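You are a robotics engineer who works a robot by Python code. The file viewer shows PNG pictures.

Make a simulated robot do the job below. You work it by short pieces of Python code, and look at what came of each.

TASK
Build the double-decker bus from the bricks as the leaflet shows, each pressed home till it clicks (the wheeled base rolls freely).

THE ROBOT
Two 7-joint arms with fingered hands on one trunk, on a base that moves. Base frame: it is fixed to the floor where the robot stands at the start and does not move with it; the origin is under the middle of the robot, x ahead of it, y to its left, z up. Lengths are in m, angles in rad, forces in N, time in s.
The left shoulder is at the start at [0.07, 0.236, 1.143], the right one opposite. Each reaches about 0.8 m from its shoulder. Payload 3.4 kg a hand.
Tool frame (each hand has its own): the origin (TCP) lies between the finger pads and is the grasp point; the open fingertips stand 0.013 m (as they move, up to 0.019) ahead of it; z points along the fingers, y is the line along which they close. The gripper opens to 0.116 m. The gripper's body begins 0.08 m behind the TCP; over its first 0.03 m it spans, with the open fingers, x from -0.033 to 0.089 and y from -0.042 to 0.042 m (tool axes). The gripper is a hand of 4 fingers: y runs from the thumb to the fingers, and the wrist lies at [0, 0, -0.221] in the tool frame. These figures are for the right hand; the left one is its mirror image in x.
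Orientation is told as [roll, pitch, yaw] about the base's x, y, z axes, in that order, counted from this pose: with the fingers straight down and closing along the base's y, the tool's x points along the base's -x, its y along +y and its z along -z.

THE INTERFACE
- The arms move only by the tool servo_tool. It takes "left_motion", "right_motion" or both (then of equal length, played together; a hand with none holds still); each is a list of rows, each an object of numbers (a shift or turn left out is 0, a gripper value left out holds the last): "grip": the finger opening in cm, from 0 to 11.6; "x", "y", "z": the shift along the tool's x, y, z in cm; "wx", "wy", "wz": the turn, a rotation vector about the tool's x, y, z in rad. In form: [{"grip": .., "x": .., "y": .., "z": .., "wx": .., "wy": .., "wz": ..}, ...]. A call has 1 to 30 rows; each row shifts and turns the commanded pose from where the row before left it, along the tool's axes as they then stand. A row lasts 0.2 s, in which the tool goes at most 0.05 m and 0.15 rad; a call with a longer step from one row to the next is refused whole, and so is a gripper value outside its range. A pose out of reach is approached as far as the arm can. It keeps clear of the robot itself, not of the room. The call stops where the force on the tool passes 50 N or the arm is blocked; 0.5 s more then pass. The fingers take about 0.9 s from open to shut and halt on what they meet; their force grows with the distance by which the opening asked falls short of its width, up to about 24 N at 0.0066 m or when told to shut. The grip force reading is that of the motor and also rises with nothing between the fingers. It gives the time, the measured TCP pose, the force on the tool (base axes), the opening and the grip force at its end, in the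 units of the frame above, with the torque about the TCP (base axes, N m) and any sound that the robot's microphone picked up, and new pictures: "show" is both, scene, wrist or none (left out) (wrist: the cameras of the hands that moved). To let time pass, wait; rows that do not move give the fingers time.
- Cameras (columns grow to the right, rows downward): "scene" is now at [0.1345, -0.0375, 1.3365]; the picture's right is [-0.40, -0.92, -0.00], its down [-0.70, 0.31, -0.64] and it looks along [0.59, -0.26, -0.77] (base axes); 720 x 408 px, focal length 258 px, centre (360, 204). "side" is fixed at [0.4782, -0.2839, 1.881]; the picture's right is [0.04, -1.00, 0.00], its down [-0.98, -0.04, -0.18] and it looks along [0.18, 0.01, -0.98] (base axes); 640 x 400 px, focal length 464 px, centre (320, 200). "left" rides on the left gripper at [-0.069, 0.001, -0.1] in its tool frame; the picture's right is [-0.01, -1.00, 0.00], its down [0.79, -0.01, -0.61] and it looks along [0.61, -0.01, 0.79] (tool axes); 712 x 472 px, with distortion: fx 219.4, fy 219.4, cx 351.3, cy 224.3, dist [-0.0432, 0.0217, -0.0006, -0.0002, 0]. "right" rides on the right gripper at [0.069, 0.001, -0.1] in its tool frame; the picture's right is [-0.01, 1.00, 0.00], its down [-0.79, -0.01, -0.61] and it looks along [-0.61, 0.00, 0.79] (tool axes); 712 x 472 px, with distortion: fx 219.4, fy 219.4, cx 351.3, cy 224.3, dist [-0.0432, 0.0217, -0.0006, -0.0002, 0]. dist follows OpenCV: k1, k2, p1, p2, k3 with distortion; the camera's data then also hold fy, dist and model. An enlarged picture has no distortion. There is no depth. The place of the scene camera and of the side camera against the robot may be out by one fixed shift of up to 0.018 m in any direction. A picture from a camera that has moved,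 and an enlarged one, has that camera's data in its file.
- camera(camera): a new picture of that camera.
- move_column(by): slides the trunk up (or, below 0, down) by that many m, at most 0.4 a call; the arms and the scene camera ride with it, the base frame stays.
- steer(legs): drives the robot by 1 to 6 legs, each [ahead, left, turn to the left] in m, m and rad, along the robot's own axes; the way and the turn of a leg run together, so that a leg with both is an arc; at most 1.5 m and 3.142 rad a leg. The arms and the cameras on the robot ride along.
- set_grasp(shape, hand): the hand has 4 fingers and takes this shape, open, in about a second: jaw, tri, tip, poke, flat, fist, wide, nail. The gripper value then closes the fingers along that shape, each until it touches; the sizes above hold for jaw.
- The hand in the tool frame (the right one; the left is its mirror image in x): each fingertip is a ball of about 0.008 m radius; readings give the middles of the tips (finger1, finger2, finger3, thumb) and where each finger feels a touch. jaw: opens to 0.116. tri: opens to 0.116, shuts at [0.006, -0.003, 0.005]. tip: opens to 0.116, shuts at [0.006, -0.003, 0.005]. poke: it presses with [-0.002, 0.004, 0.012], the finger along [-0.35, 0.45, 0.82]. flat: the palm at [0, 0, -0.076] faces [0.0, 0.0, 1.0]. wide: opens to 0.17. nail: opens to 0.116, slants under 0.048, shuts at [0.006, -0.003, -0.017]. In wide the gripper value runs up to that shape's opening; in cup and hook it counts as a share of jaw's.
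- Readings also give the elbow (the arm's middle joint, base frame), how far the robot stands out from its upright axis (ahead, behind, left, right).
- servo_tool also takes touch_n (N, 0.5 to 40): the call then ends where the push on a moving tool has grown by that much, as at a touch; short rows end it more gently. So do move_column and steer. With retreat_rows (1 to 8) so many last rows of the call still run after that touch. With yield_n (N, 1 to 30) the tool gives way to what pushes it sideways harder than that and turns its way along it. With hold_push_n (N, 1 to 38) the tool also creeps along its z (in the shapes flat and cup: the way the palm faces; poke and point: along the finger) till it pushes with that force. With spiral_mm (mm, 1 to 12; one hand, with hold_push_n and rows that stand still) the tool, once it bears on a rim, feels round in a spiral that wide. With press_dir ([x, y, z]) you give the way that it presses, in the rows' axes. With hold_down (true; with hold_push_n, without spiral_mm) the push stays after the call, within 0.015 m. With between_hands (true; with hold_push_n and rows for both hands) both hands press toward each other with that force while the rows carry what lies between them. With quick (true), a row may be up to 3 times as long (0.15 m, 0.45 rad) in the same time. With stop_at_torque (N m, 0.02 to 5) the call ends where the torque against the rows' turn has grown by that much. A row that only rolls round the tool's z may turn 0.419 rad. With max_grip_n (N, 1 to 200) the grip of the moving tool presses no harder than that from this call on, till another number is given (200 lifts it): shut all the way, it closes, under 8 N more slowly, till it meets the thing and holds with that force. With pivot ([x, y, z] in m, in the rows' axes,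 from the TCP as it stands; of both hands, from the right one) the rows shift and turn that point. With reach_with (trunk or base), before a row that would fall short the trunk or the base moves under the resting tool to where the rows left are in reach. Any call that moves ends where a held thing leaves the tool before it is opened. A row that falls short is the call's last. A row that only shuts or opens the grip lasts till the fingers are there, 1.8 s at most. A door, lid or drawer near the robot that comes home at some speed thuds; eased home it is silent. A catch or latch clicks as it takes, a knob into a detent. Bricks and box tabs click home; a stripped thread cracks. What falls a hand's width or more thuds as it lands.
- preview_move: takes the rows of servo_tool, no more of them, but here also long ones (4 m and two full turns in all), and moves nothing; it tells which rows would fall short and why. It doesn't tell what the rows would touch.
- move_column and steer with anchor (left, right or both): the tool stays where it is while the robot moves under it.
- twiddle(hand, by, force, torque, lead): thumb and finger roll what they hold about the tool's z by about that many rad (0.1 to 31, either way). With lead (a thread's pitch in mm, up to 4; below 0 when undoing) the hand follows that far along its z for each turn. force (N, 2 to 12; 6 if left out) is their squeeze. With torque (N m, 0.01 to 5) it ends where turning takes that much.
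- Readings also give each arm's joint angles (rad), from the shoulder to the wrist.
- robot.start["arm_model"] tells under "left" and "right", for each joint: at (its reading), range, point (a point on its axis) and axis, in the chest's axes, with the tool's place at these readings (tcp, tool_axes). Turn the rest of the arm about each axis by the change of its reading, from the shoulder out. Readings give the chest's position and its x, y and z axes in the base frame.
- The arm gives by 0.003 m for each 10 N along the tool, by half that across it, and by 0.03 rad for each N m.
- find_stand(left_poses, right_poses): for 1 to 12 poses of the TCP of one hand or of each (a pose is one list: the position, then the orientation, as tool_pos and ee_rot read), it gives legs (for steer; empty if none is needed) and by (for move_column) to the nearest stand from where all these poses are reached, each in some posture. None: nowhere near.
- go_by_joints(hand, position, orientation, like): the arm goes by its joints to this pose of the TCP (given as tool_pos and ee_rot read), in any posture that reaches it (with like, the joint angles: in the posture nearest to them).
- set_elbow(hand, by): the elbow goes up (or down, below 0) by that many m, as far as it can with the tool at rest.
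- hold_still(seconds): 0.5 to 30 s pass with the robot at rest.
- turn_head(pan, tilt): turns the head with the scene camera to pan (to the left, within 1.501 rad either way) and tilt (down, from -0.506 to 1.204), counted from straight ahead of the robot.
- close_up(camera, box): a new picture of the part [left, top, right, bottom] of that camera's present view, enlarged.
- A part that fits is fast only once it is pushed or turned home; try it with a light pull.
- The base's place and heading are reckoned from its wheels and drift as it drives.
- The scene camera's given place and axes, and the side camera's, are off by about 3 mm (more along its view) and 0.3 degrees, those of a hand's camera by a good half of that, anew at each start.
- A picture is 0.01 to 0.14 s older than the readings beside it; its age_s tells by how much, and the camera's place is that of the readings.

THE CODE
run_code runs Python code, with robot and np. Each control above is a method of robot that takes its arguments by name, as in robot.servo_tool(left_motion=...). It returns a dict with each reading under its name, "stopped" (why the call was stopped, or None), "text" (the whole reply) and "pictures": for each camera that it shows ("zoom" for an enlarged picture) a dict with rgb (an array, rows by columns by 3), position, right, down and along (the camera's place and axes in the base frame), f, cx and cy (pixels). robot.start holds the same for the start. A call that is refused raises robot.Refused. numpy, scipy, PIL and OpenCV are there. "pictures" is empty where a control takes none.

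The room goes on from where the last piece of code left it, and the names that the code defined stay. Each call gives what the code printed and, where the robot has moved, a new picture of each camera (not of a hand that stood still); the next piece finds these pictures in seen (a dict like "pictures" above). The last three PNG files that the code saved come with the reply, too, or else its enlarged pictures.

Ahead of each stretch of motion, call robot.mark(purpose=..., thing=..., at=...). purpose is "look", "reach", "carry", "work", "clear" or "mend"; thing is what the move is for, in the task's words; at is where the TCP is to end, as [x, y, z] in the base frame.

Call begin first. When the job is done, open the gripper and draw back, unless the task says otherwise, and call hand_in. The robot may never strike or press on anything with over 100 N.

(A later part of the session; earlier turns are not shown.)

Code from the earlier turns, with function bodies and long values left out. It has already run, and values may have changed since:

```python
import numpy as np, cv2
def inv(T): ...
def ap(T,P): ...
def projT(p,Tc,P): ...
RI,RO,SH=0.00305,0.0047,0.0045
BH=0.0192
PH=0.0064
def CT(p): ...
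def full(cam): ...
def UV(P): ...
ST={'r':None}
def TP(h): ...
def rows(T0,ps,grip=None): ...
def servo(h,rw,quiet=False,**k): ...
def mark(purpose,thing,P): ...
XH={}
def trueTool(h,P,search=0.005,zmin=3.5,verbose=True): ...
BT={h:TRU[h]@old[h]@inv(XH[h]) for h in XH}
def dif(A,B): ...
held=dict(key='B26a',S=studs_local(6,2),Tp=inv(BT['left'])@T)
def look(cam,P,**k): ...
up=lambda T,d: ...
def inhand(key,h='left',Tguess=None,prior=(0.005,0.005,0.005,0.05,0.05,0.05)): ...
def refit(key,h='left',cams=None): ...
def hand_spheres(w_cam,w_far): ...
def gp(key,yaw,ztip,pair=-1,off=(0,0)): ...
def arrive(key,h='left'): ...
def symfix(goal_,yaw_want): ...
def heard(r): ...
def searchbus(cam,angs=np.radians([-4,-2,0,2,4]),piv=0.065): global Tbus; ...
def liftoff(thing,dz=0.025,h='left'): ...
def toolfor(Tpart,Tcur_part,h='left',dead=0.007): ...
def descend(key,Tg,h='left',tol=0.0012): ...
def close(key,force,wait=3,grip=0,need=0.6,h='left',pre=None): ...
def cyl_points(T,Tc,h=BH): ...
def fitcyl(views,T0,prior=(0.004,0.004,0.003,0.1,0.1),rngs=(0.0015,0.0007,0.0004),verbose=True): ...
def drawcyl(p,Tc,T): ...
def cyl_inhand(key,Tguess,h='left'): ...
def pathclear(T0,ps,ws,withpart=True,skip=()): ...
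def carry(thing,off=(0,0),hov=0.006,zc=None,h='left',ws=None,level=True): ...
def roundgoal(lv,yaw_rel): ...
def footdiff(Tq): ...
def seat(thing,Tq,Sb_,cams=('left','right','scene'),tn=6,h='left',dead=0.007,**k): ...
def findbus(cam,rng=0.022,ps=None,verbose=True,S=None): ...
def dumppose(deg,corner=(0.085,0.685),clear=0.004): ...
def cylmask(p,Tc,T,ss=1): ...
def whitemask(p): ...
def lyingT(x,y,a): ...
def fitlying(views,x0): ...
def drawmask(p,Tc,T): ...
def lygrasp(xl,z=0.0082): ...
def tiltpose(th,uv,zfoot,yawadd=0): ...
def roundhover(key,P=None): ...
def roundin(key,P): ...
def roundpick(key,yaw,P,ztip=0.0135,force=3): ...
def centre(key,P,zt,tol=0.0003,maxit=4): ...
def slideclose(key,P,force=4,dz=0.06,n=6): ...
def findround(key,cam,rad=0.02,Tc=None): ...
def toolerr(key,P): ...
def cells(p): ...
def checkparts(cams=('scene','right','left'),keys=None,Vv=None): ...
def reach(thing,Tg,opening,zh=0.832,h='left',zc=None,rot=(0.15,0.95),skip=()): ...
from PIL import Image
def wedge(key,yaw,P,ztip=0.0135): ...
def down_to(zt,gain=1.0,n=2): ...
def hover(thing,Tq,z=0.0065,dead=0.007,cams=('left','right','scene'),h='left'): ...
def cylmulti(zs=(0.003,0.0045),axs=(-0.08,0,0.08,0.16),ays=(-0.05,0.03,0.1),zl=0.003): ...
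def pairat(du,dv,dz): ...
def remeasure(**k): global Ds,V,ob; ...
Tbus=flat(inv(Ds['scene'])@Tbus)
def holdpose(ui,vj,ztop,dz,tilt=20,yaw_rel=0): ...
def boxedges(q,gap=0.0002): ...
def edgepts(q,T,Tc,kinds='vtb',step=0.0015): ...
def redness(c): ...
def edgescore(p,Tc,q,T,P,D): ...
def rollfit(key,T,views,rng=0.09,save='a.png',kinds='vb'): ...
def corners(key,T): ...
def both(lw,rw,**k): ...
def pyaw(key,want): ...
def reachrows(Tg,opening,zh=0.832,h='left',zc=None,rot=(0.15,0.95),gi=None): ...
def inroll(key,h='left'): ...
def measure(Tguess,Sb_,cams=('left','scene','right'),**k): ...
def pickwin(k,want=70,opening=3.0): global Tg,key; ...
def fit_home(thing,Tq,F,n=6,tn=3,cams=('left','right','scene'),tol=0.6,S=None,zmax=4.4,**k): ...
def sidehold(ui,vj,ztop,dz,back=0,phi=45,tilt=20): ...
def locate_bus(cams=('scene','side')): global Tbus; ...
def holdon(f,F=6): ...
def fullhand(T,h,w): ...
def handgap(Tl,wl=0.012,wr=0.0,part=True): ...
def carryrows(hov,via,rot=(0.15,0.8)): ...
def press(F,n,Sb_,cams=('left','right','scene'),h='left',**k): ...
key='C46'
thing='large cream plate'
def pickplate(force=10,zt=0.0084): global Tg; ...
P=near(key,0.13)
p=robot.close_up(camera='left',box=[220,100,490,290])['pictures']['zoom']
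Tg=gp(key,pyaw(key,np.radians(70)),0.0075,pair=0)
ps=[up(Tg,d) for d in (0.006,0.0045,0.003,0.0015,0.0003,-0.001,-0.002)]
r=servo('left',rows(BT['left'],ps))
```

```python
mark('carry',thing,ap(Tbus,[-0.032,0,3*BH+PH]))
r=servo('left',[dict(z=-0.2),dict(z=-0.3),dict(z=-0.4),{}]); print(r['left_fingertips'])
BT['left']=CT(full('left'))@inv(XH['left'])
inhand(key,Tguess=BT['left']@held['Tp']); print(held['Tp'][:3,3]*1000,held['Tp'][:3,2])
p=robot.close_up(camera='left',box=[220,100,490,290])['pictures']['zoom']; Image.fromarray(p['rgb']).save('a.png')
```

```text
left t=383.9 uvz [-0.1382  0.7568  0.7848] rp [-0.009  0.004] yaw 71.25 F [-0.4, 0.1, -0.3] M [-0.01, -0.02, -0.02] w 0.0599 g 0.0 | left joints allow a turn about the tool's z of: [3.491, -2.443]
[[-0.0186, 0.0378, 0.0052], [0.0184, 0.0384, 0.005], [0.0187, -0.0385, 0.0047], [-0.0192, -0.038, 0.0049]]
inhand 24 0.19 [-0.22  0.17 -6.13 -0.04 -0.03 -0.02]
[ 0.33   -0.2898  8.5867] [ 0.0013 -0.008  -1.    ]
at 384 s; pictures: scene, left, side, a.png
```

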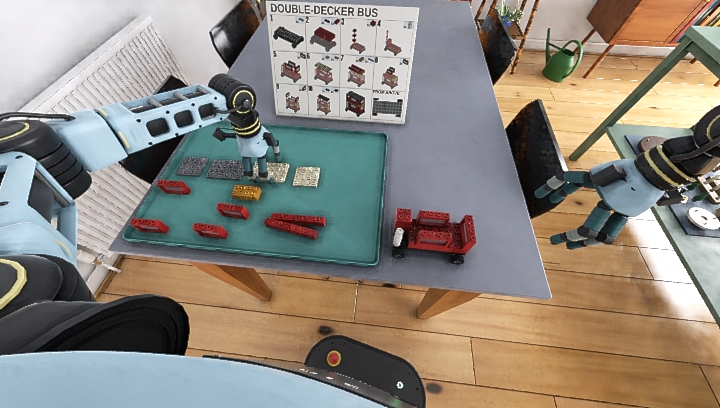

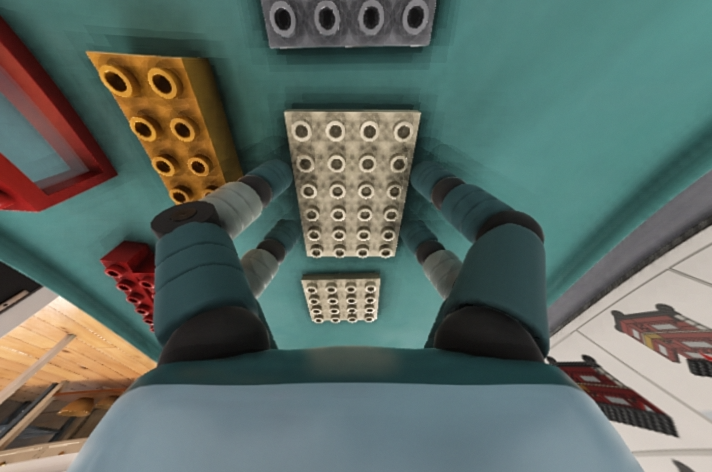

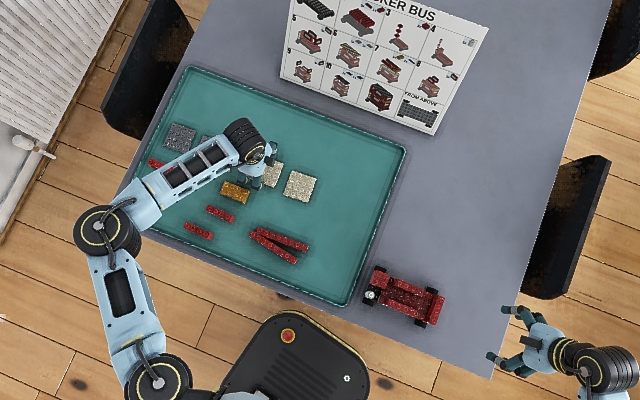

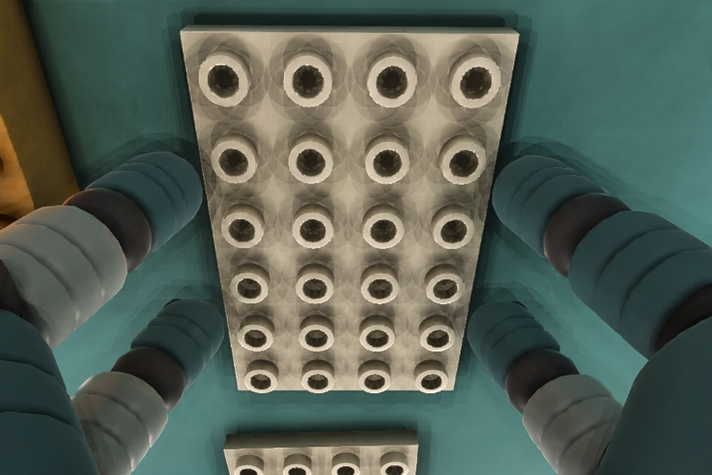

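```python
r=ST['r']; ims=[]
for h,cam in (('left','left'),('right','right')):
    T=CT(full(cam))@inv(XH[h]); F=np.array(r[h+'_fingertips'])
    row=[]
    for f in (0,1):
        c=ap(T,F[f][None])[0]
        p=look(cam,np.array([c+[a,b,d] for a in (-.009,.009) for b in (-.009,.009) for d in (-.009,.009)]),tiles=False)[0]
        im=np.clip((p['rgb']/255.)**0.6*255,0,255).astype(np.uint8); row.append(im)
    ims.append(np.hstack(row))
Image.fromarray(np.vstack(ims)).save('a.png')
T=TP('right'); c=ap(T,np.array(r['right_fingertips']))
p=look('scene',c,tiles=False)[0]; q_=look('side',c,tiles=False)[0]
Image.fromarray(np.clip((p['rgb']/255.)**0.6*255,0,255).astype(np.uint8)).save('b.png')
Image.fromarray(np.clip((q_['rgb']/255.)**0.6*255,0,255).astype(np.uint8)).save('c.png')
print(hand_spheres(0.06,0.06)['f1'][:8]*1000, hand_spheres(0.016,0.016)['f1'][:8]*1000)
```

```text
[[-19.      38.       5.       8.    ]
 [-19.      38.9656   2.0976   8.1029]
 [-19.      39.9313  -0.8048   8.2059]
 [-19.      40.8969  -3.7072   8.3088]
 [-19.      41.8625  -6.6096   8.4118]
 [-19.      42.8282  -9.512    8.5147]
 [-19.      43.7938 -12.4144   8.6176]
 [-19.      44.7594 -15.3168   8.7382]] [[-19.      16.       5.       8.    ]
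 [-19.      17.6439   2.4205   8.1029]
 [-19.      19.2878  -0.1591   8.2059]
 [-19.      20.9316  -2.7386   8.3088]
 [-19.      22.5755  -5.3182   8.4118]
 [-19.      24.2194  -7.8977   8.5147]
 [-19.      25.8633 -10.4773   8.6176]
 [-19.      27.5072 -13.0568   8.7382]]
at 384 s; pictures: a.png, b.png, c.png
```

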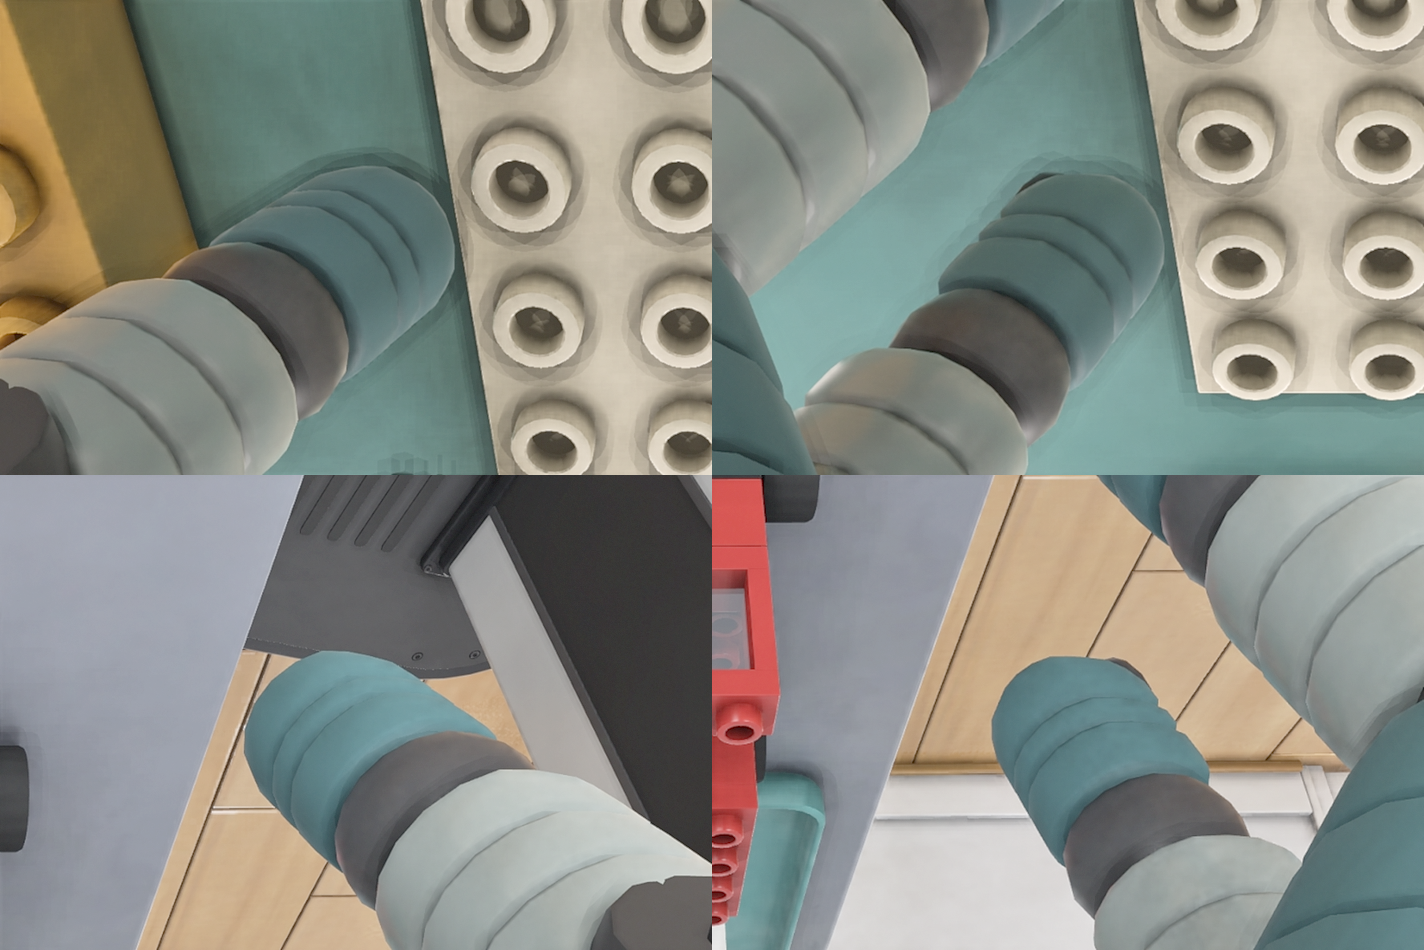

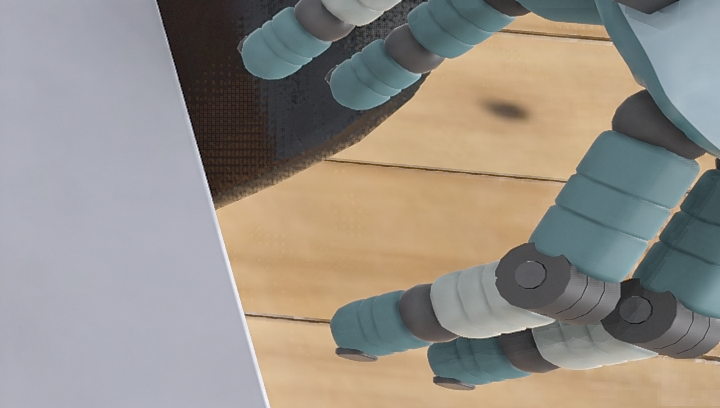

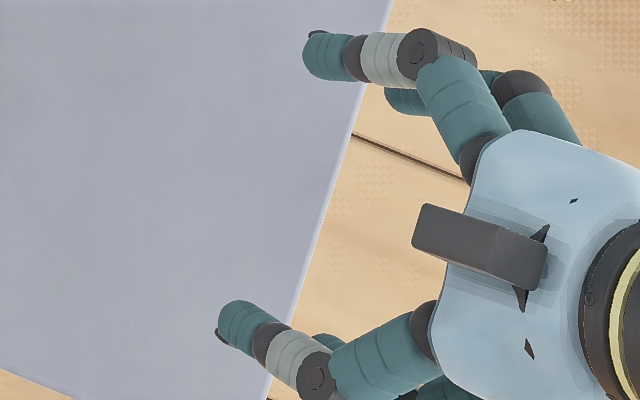

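```python
mark('mend',thing,Tg[:3,3])
BT['left']=trueTool('left',P,search=0.005,verbose=False); refit(key)
Tg=gp(key,pyaw(key,np.radians(70)),0.0075,pair=0); print(dif(Tg,BT['left']))
ps=[up(Tg,d) for d in (0.005,0.003,0.001,-0.001,-0.003,-0.0045)]
r=servo('left',rows(BT['left'],ps)); print(r['left_fingertips'])
BT['left']=trueTool('left',P,search=0.004,verbose=False); print(dif(Tg,BT['left']))
r=servo('left',[dict(grip=5.4),{},{}],max_grip_n=6); print(r['left_fingertips'])
BT['left']=trueTool('left',P,search=0.004,verbose=False); print(dif(Tg,BT['left']))
inhand(key); print(held['Tp'][:3,3]*1000,held['Tp'][:3,2])
p=robot.close_up(camera='left',box=[220,100,490,290])['pictures']['zoom']; Image.fromarray(p['rgb']).save('a.png')
```

```text
refit C46 24 0.14 [ 0.12 -0.17 -0.24 -0.1  -0.15  0.02]
[-0.4   0.31 -6.82  0.22  0.33 -0.09]
left t=385.7 uvz [-0.1389  0.7562  0.7771] rp [-0.003 -0.003] yaw 71.30 F [-0.9, 0.7, 8.4] M [0.05, 0.14, -0.01] w 0.0601 g 0.1 | left_touch: [[-0.018, 0.0387, 0.0112], [0.0194, 0.0385, 0.0104], [0.019, -0.0384, 0.0123], [-0.0188, -0.0312, 0.0061]] ; left joints allow a turn about the tool's z of: [3.491, -2.443]
[[-0.0188, 0.0387, 0.0031], [0.0195, 0.0392, 0.0038], [0.0187, -0.0385, 0.0047], [-0.0192, -0.038, 0.0049]]
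[ 0.63 -0.42 -0.22 -0.04 -0.21 -0.03]
left t=386.6 uvz [-0.1389  0.7561  0.7776] rp [-0.006 -0.003] yaw 71.30 F [-0.6, 0.1, 9.5] M [0.02, 0.07, -0.03] w 0.0575 g 4.6 | left_touch: [[-0.0183, 0.0326, 0.0085], [0.019, 0.0317, 0.0083], [0.0185, -0.0318, 0.0085], [-0.0193, -0.0317, 0.0075]] ; left joints allow a turn about the tool's z of: [3.491, -2.443]
[[-0.02, 0.0362, 0.0049], [0.0193, 0.037, 0.0049], [0.0191, -0.0367, 0.005], [-0.0194, -0.0357, 0.0048]]
[ 0.71 -0.34 -0.61  0.14 -0.23 -0.03]
inhand 24 0.17 [-0.    0.09 -0.15 -0.17 -0.13 -0.09]
[-0.7001  0.2562  2.3381] [-0.0062 -0.0054 -1.    ]
at 387 s; pictures: scene, left, side, a.png
```

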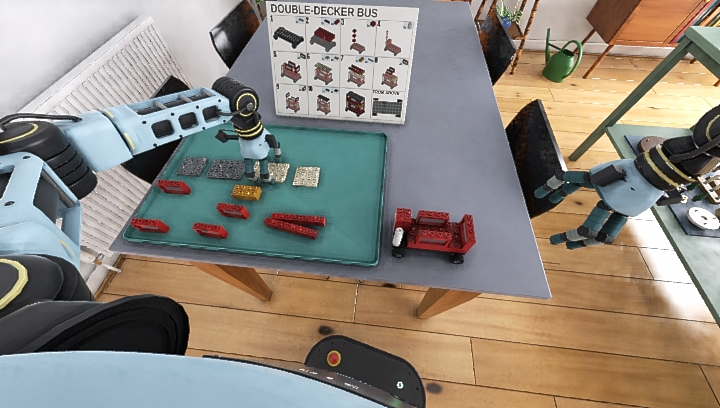

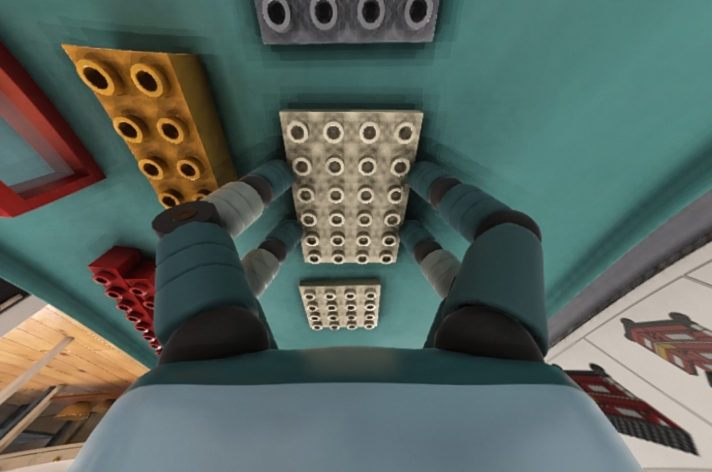

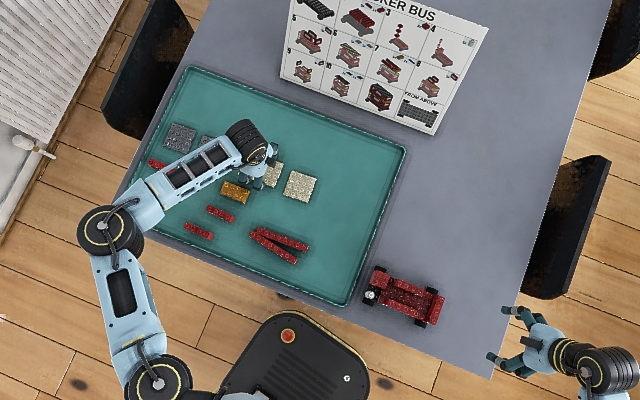

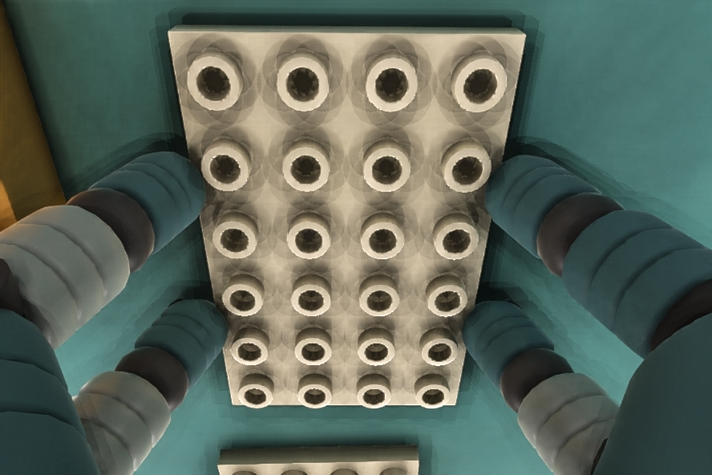

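```python
mark('carry',thing,ap(Tbus,[-0.032,0,3*BH+PH]))
r=servo('left',[dict(z=-0.4),dict(z=-0.4),dict(z=-0.3)]); print(r['left_fingertips'])
BT['left']=CT(full('left'))@inv(XH['left'])
inhand(key,Tguess=BT['left']@held['Tp']); print(held['Tp'][:3,3]*1000,held['Tp'][:3,2])
p=robot.close_up(camera='left',box=[220,100,490,290])['pictures']['zoom']; Image.fromarray(p['rgb']).save('a.png')
```

```text
left t=387.8 uvz [-0.1371  0.757   0.7839] rp [-0.007 -0.003] yaw 71.42 F [0.2, -0.3, 2.2] M [0.02, -0.02, 0.0] w 0.0443 g 1.1 | left_touch: [[-0.0209, 0.0272, 0.0096], [0.0223, 0.0257, 0.0095], [0.0211, -0.0264, 0.0113], [-0.0196, -0.0279, 0.0112]] ; left joints allow a turn about the tool's z of: [3.491, -2.443]
[[-0.0185, 0.0282, 0.0037], [0.0195, 0.0289, 0.0039], [0.0185, -0.0293, 0.0045], [-0.0191, -0.0296, 0.0036]]
inhand 19 0.15 [ 0.74  0.99 -7.51  0.07 -0.07 -0.15]
[ 0.0871 -0.689   9.8476] [-0.0074 -0.0042 -1.    ]
at 388 s; pictures: scene, left, side, a.png
```

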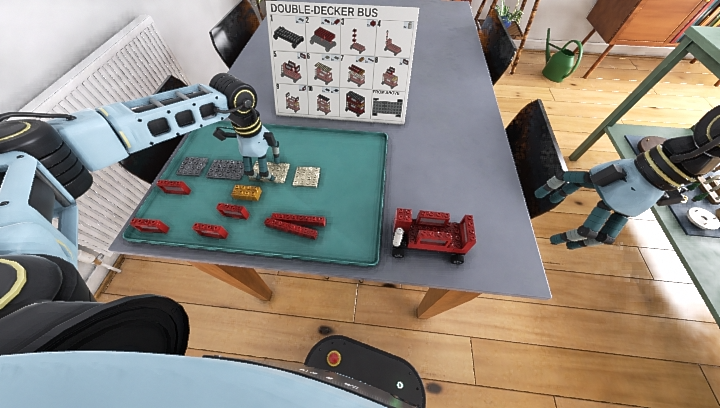

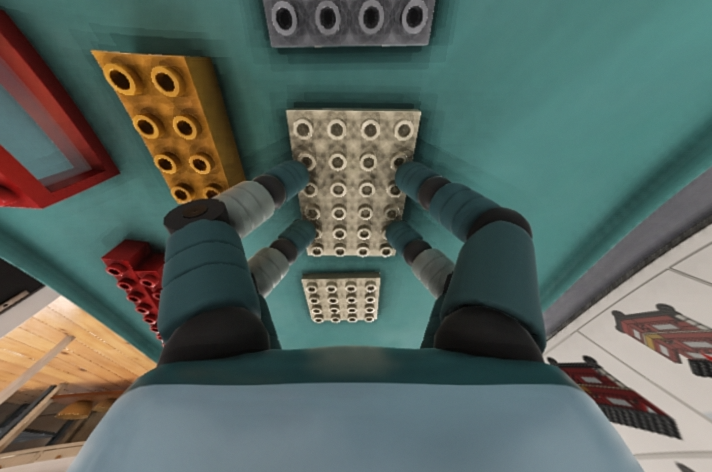

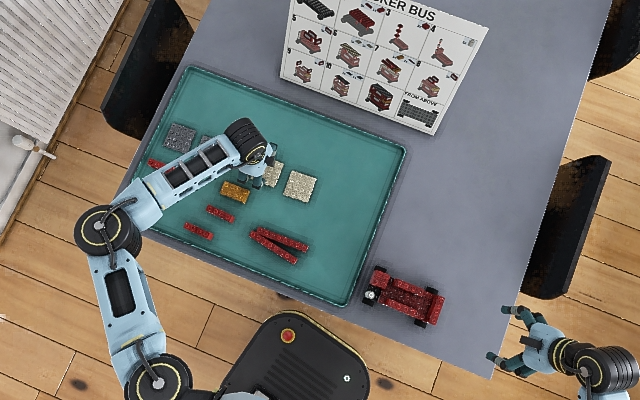

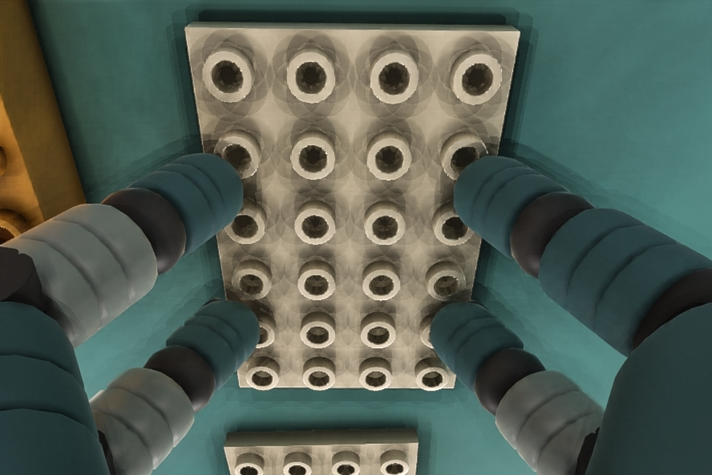

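```python
print([k for k in robot.start.keys()])
print(robot.start['text'][:3000])
print([a for a in dir(robot) if not a.startswith('_')])
```

```text
['stopped', 'text', 'time', 'left_tool_pos', 'left_ee_rot', 'left_ft_force', 'left_moment', 'left_gripper_width', 'left_grasp_force', 'left_shape', 'left_fingertips', 'left_joint angles', 'left_elbow', 'right_tool_pos', 'right_ee_rot', 'right_ft_force', 'right_moment', 'right_gripper_width', 'right_grasp_force', 'right_shape', 'right_fingertips', 'right_joint angles', 'right_elbow', 'trunk travel left (down, up)', 'robot x, y, heading', 'stands out', 'chest position', 'chest axes', 'head pan, tilt', 'pictures', 'arm_model']
time: 0.0
left_tool_pos: [0.5511, 0.017, 1.0855]
left_ee_rot: [0.002, 0.0, 0.001]
left_ft_force: [0.5, 0.5, 0.6]
left_moment: [0.02, -0.02, 0.0]
left_gripper_width: 0.116
left_grasp_force: 0.1
left_shape: jaw
left_fingertips: [[-0.0192, 0.0664, 0.0047], [0.0192, 0.066, 0.0052], [0.0188, -0.066, 0.0049], [-0.0197, -0.0663, 0.0048]]
left_joint angles: [1.806, 0.023, -1.361, 0.836, -1.536, 1.885, -0.726]
left_elbow: [0.3351, 0.2155, 1.214]
right_tool_pos: [0.3621, -0.3672, 1.0522]
right_ee_rot: [0.001, 0.002, 0.0]
right_ft_force: [-0.4, 0.6, -0.2]
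right_moment: [0.01, -0.01, 0.02]
right_gripper_width: 0.1159
right_grasp_force: 0.0
right_shape: jaw
right_fingertips: [[0.0193, 0.0659, 0.0053], [-0.0195, 0.0661, 0.0045], [-0.0191, -0.0659, 0.0044], [0.019, -0.0663, 0.0057]]
right_joint angles: [1.1, 1.456, -0.627, 2.075, -1.379, 2.009, 2.208]
right_elbow: [0.1255, -0.5065, 1.1404]
trunk travel left (down, up): [-0.65, 0.29]
robot x, y, heading: [-0.0023, 0.0013, -0.001]
stands out: [0.647, 0.263, 0.292, 0.575]
chest position: [0.0034, -0.0025, 1.1435]
chest axes: [[1.0, 0.0, -0.0027], [0.0, 1.0, 0.0015], [0.0027, -0.0015, 1.0]]
head pan, tilt: [-0.414, 0.874]
['Refused', 'start']
at 388 s; pictures: none, as the robot has not moved
```

```python
mark('mend',thing,Tg[:3,3])
r=servo('left',[dict(grip=5.8),{},{}],max_grip_n=200); F0=np.array(r['left_fingertips']); print(F0)
BT['left']=trueTool('left',P,search=0.005,verbose=False); refit(key)
Tg=gp(key,pyaw(key,np.radians(70)),0.0075,pair=0); print(dif(Tg,BT['left']))
pa=robot.close_up(camera='left',box=[220,100,490,290])['pictures']['zoom']
ps=[up(Tg,d) for d in (0.006,0.003,0.000,-0.003,-0.006,-0.009)]
r=servo('left',rows(BT['left'],ps),touch_n=30); F1=np.array(r['left_fingertips']); print(F1)
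BT['left']=trueTool('left',P,search=0.004,verbose=False); print(dif(Tg,BT['left']))
inhand(key); print(held['Tp'][:3,3]*1000,held['Tp'][:3,2],'dz',(held['Tp'][2,3]+SH-F1[:,2].mean())*1000)
p=robot.close_up(camera='left',box=[220,100,490,290])['pictures']['zoom']; Image.fromarray(np.vstack([pa['rgb'],p['rgb']])).save('a.png')
```

```text
left t=389.0 uvz [-0.1392  0.7576  0.7854] rp [-0.008 -0.002] yaw 71.36 F [0.1, 0.3, 0.4] M [0.0, 0.03, -0.02] w 0.0572 g 0.0 | left joints allow a turn about the tool's z of: [3.491, -2.443]
[[-0.0193  0.0361  0.0051]
 [ 0.0184  0.0369  0.005 ]
 [ 0.0192 -0.0364  0.0048]
 [-0.0192 -0.0372  0.005 ]]
refit C46 24 0.16 [-0.07  0.24 -0.25 -0.08 -0.23 -0.08]
[-0.08  0.6  -7.33  0.1  -0.08 -0.25]
left t=390.9 uvz [-0.1364  0.7581  0.7763] rp [-0.006 -0.001] yaw 71.48 F [-1.4, 2.7, 22.0] M [0.09, 0.19, -0.03] w 0.0591 g 0.2 | left_touch: [[-0.018, 0.0396, 0.0116], [0.0189, 0.039, 0.0099], [0.0187, -0.0384, 0.0118], [-0.0179, -0.0376, 0.0111]] ; left joints allow a turn about the tool's z of: [3.491, -2.443]
[[-0.0192  0.0392  0.0034]
 [ 0.0193  0.0387  0.0046]
 [ 0.0192 -0.0371  0.006 ]
 [-0.0192 -0.0372  0.005 ]]
[ 0.23 -0.98  0.14  0.14 -0.07 -0.22]
inhand 24 0.13 [ 0.04  0.04 -0.28 -0.13 -0.22 -0.02]
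[-0.1907  0.9452  1.7157] [-0.005  -0.0048 -1.    ] dz 1.4657250139050448
at 391 s; pictures: scene, left, side, a.png
```

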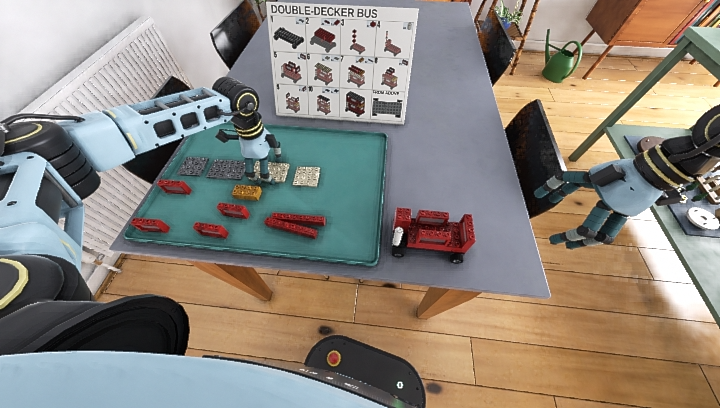

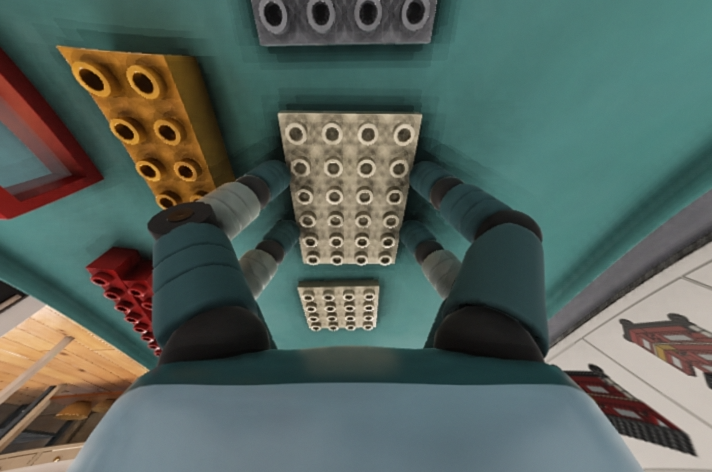

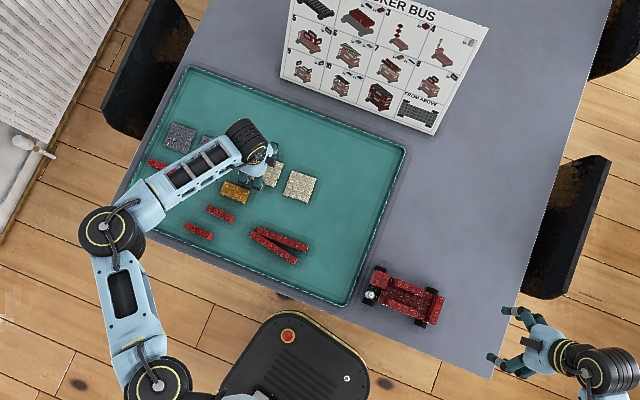

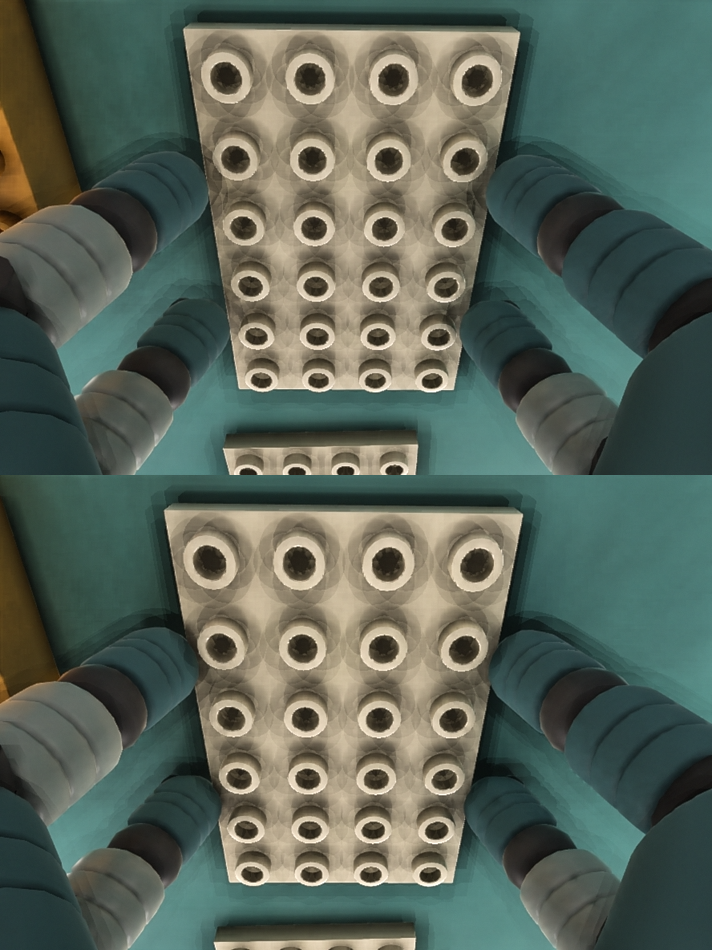

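```python
mark('carry',thing,ap(Tbus,[-0.032,0,3*BH+PH]))
r=servo('left',[dict(z=0.2),dict(z=-0.4),dict(z=-0.5),dict(z=-0.4),dict(z=-0.4)]); print(r['left_fingertips'])
BT['left']=CT(full('left'))@inv(XH['left'])
inhand(key,Tguess=BT['left']@held['Tp']); print(held['Tp'][:3,3]*1000,held['Tp'][:3,2])
p=robot.close_up(camera='left',box=[220,100,490,290])['pictures']['zoom']; Image.fromarray(p['rgb']).save('a.png')
```

```text
left t=392.5 uvz [-0.1375  0.7586  0.7819] rp [-0.006 -0.005] yaw 71.19 F [-0.3, -0.1, 0.0] M [0.02, -0.01, 0.04] w 0.0547 g 0.0 | left joints allow a turn about the tool's z of: [3.491, -2.443]
[[-0.0189, 0.0351, 0.0051], [0.019, 0.0338, 0.0053], [0.0189, -0.0354, 0.0052], [-0.019, -0.0361, 0.0048]]
inhand 24 0.21 [ 0.22  2.82 -5.75  0.02 -0.17  0.67]
[ 0.0717 -1.8492  7.4825] [-0.0079 -0.0044 -1.    ]
at 393 s; pictures: scene, left, side, a.png
```

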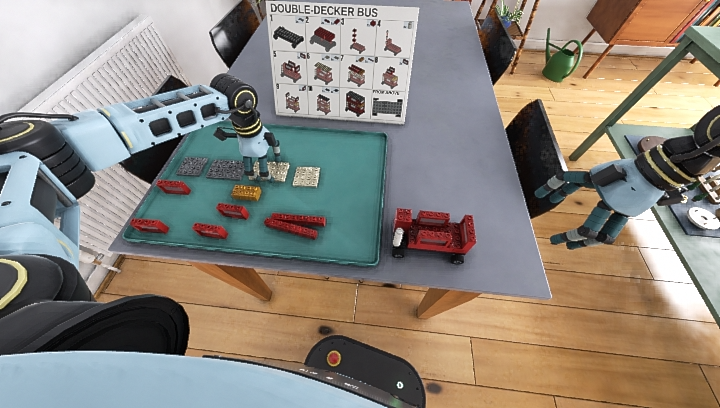

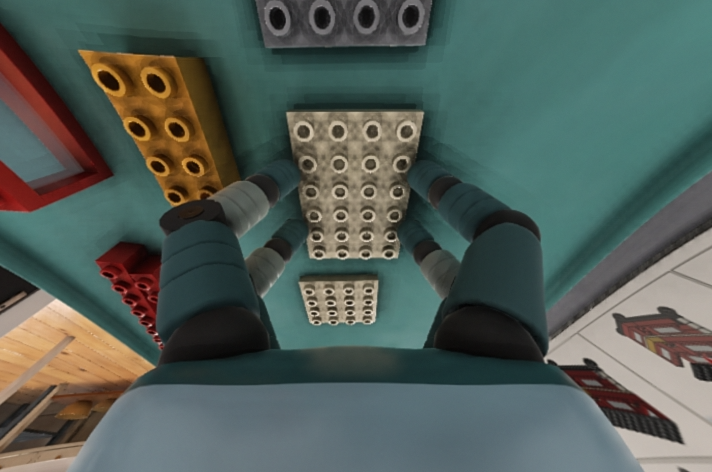

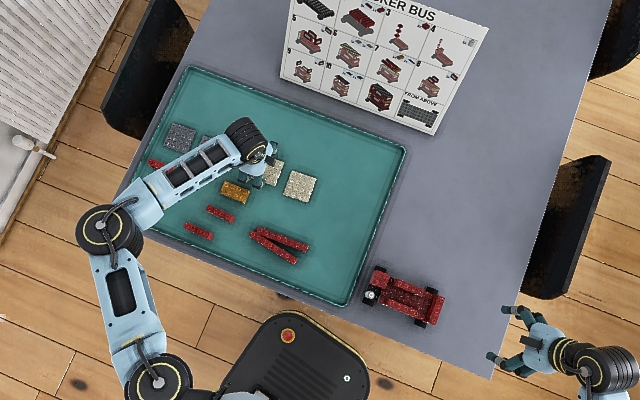

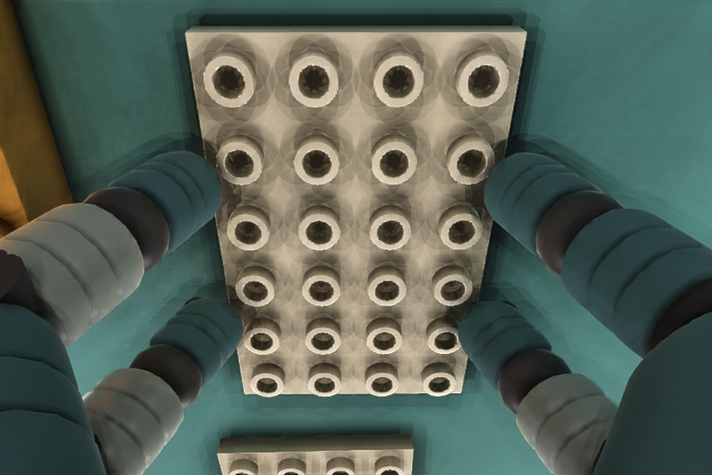

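```python
mark('mend',thing,up(BT['left'],0.025)[:3,3])
r=servo('left',[dict(z=-1.0),dict(z=-1.5)]); BT['left']=up(BT['left'],0.025)
r=robot.set_grasp(shape='nail',hand='left'); ST['r']=r; print(r['left_fingertips'],r['left_gripper_width'])
r=servo('left',[dict(grip=6.4),{},{}]); print(r['left_fingertips'])
p=robot.close_up(camera='left',box=[200,120,500,320])['pictures']['zoom']; Image.fromarray(np.clip((p['rgb']/255.)**0.7*255,0,255).astype(np.uint8)).save('a.png')
T=CT(full('left'))@inv(XH['left']); c=ap(T,np.array(r['left_fingertips']))
for cam,nm in (('scene','b.png'),('right','c.png')):
    p=look(cam,c,tiles=False)[0]; Image.fromarray(np.clip((p['rgb']/255.)**0.7*255,0,255).astype(np.uint8)).save(nm)
```

```text
left t=393.5 uvz [-0.1373  0.76    0.8075] rp [-0.006 -0.005] yaw 71.19 F [-1.0, -0.1, -0.9] M [0.0, 0.01, 0.03] w 0.0576 g 0.2 | left joints allow a turn about the tool's z of: [3.491, -2.443]
[[-0.0191, 0.0645, 0.004], [0.0186, 0.0644, 0.0051], [0.0183, -0.0648, 0.0044], [-0.0187, -0.0655, 0.0051]] 0.115
left t=396.0 uvz [-0.1373  0.76    0.8074] rp [-0.006 -0.005] yaw 71.19 F [0.2, -0.8, 0.3] M [0.0, 0.03, -0.01] w 0.0643 g 0.1 | left joints allow a turn about the tool's z of: [3.491, -2.443]
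[[-0.0187, 0.0386, -0.0019], [0.0188, 0.0403, -0.0034], [0.0188, -0.0399, -0.0018], [-0.0198, -0.0402, -0.0021]]
at 396 s; pictures: scene, left, side, a.png, b.png, c.png
```

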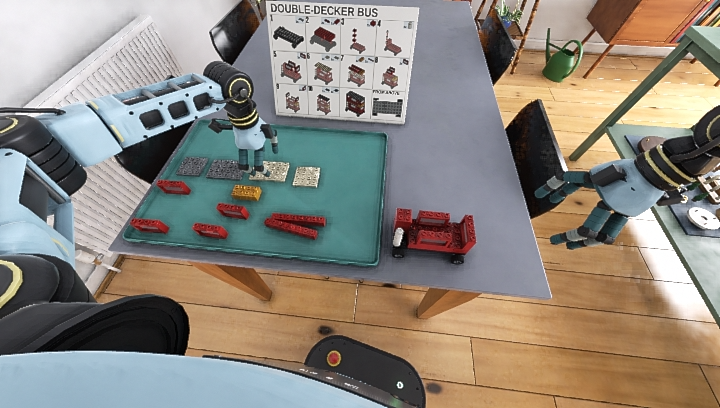

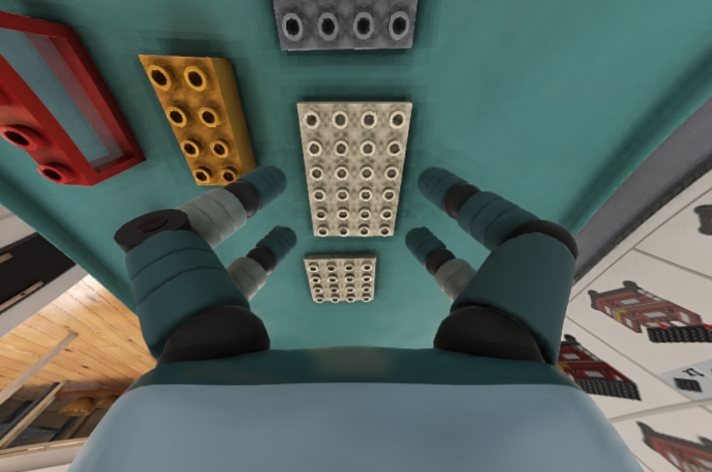

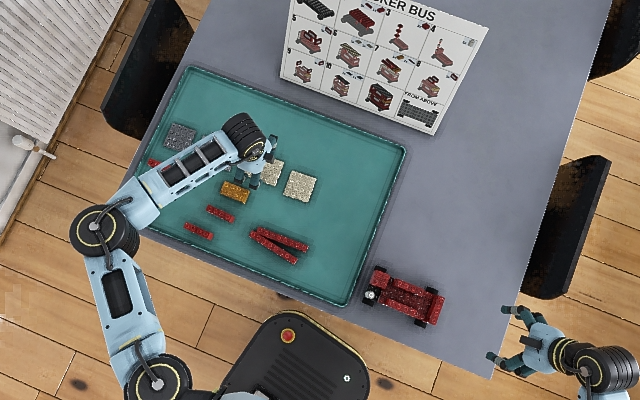

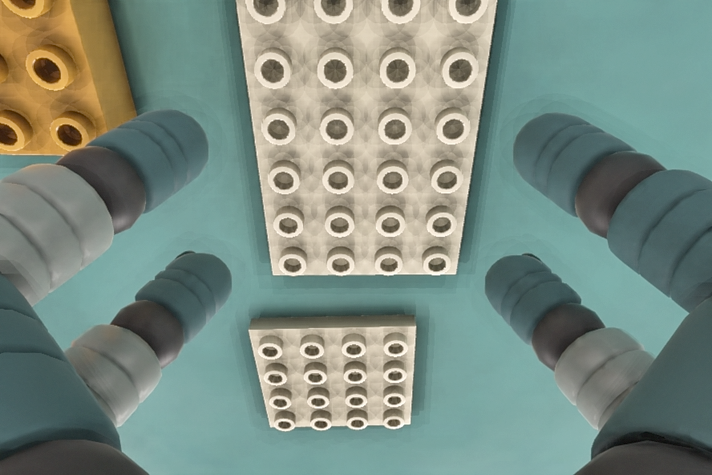

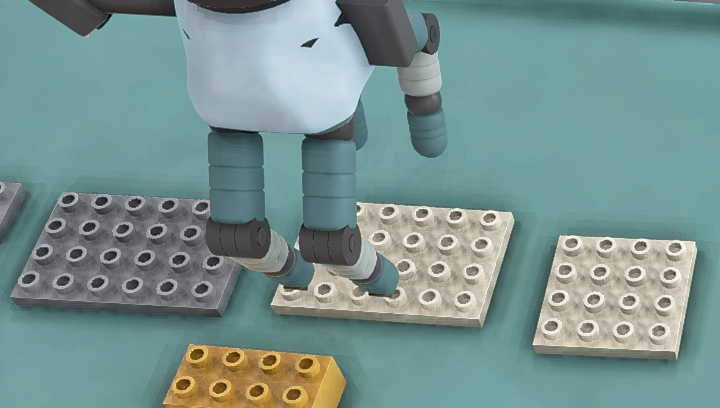

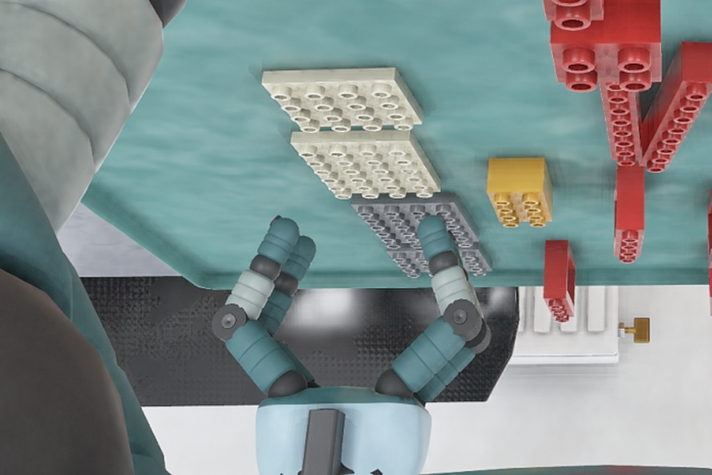

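```python
r=servo('left',[dict(grip=4.6),{},{}]); print(r['left_fingertips'])
p=robot.close_up(camera='left',box=[240,130,460,280])['pictures']['zoom']; Image.fromarray(np.clip((p['rgb']/255.)**0.7*255,0,255).astype(np.uint8)).save('a.png')
T=CT(full('left'))@inv(XH['left']); c=ap(T,np.array(r['left_fingertips']))
pr_=look('right',c,tiles=False)[0]; uv=projT(pr_,CT(pr_),c); m=uv.mean(0).astype(int)
im=np.clip((pr_['rgb']/255.)**0.7*255,0,255).astype(np.uint8)[max(0,m[1]-60):m[1]+140,m[0]-170:m[0]+170]
Image.fromarray(cv2.resize(im,None,fx=4,fy=4,interpolation=cv2.INTER_CUBIC)).save('c.png')
print(uv-m+[170,60],pr_['f'],np.linalg.norm(pr_['position']-c.mean(0)), T[:3,:3].T@(c.mean(0)-pr_['position']))
```

```text
left t=397.7 uvz [-0.1373  0.76    0.8074] rp [-0.006 -0.005] yaw 71.19 F [0.1, 0.0, 0.2] M [0.02, 0.0, -0.02] w 0.046 g 0.0 | left joints allow a turn about the tool's z of: [3.491, -2.443]
[[-0.0192, 0.0276, -0.0133], [0.0182, 0.0279, -0.0142], [0.0188, -0.0283, -0.0147], [-0.0195, -0.0279, -0.0142]]
[[227.6365  66.4616]
 [215.6059  51.5985]
 [109.5373  54.6951]
 [127.8778  70.5259]] 1290.3 0.7614370368372948 [-0.7233 -0.1661  0.1705]
at 398 s; pictures: scene, left, side, a.png, c.png
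```

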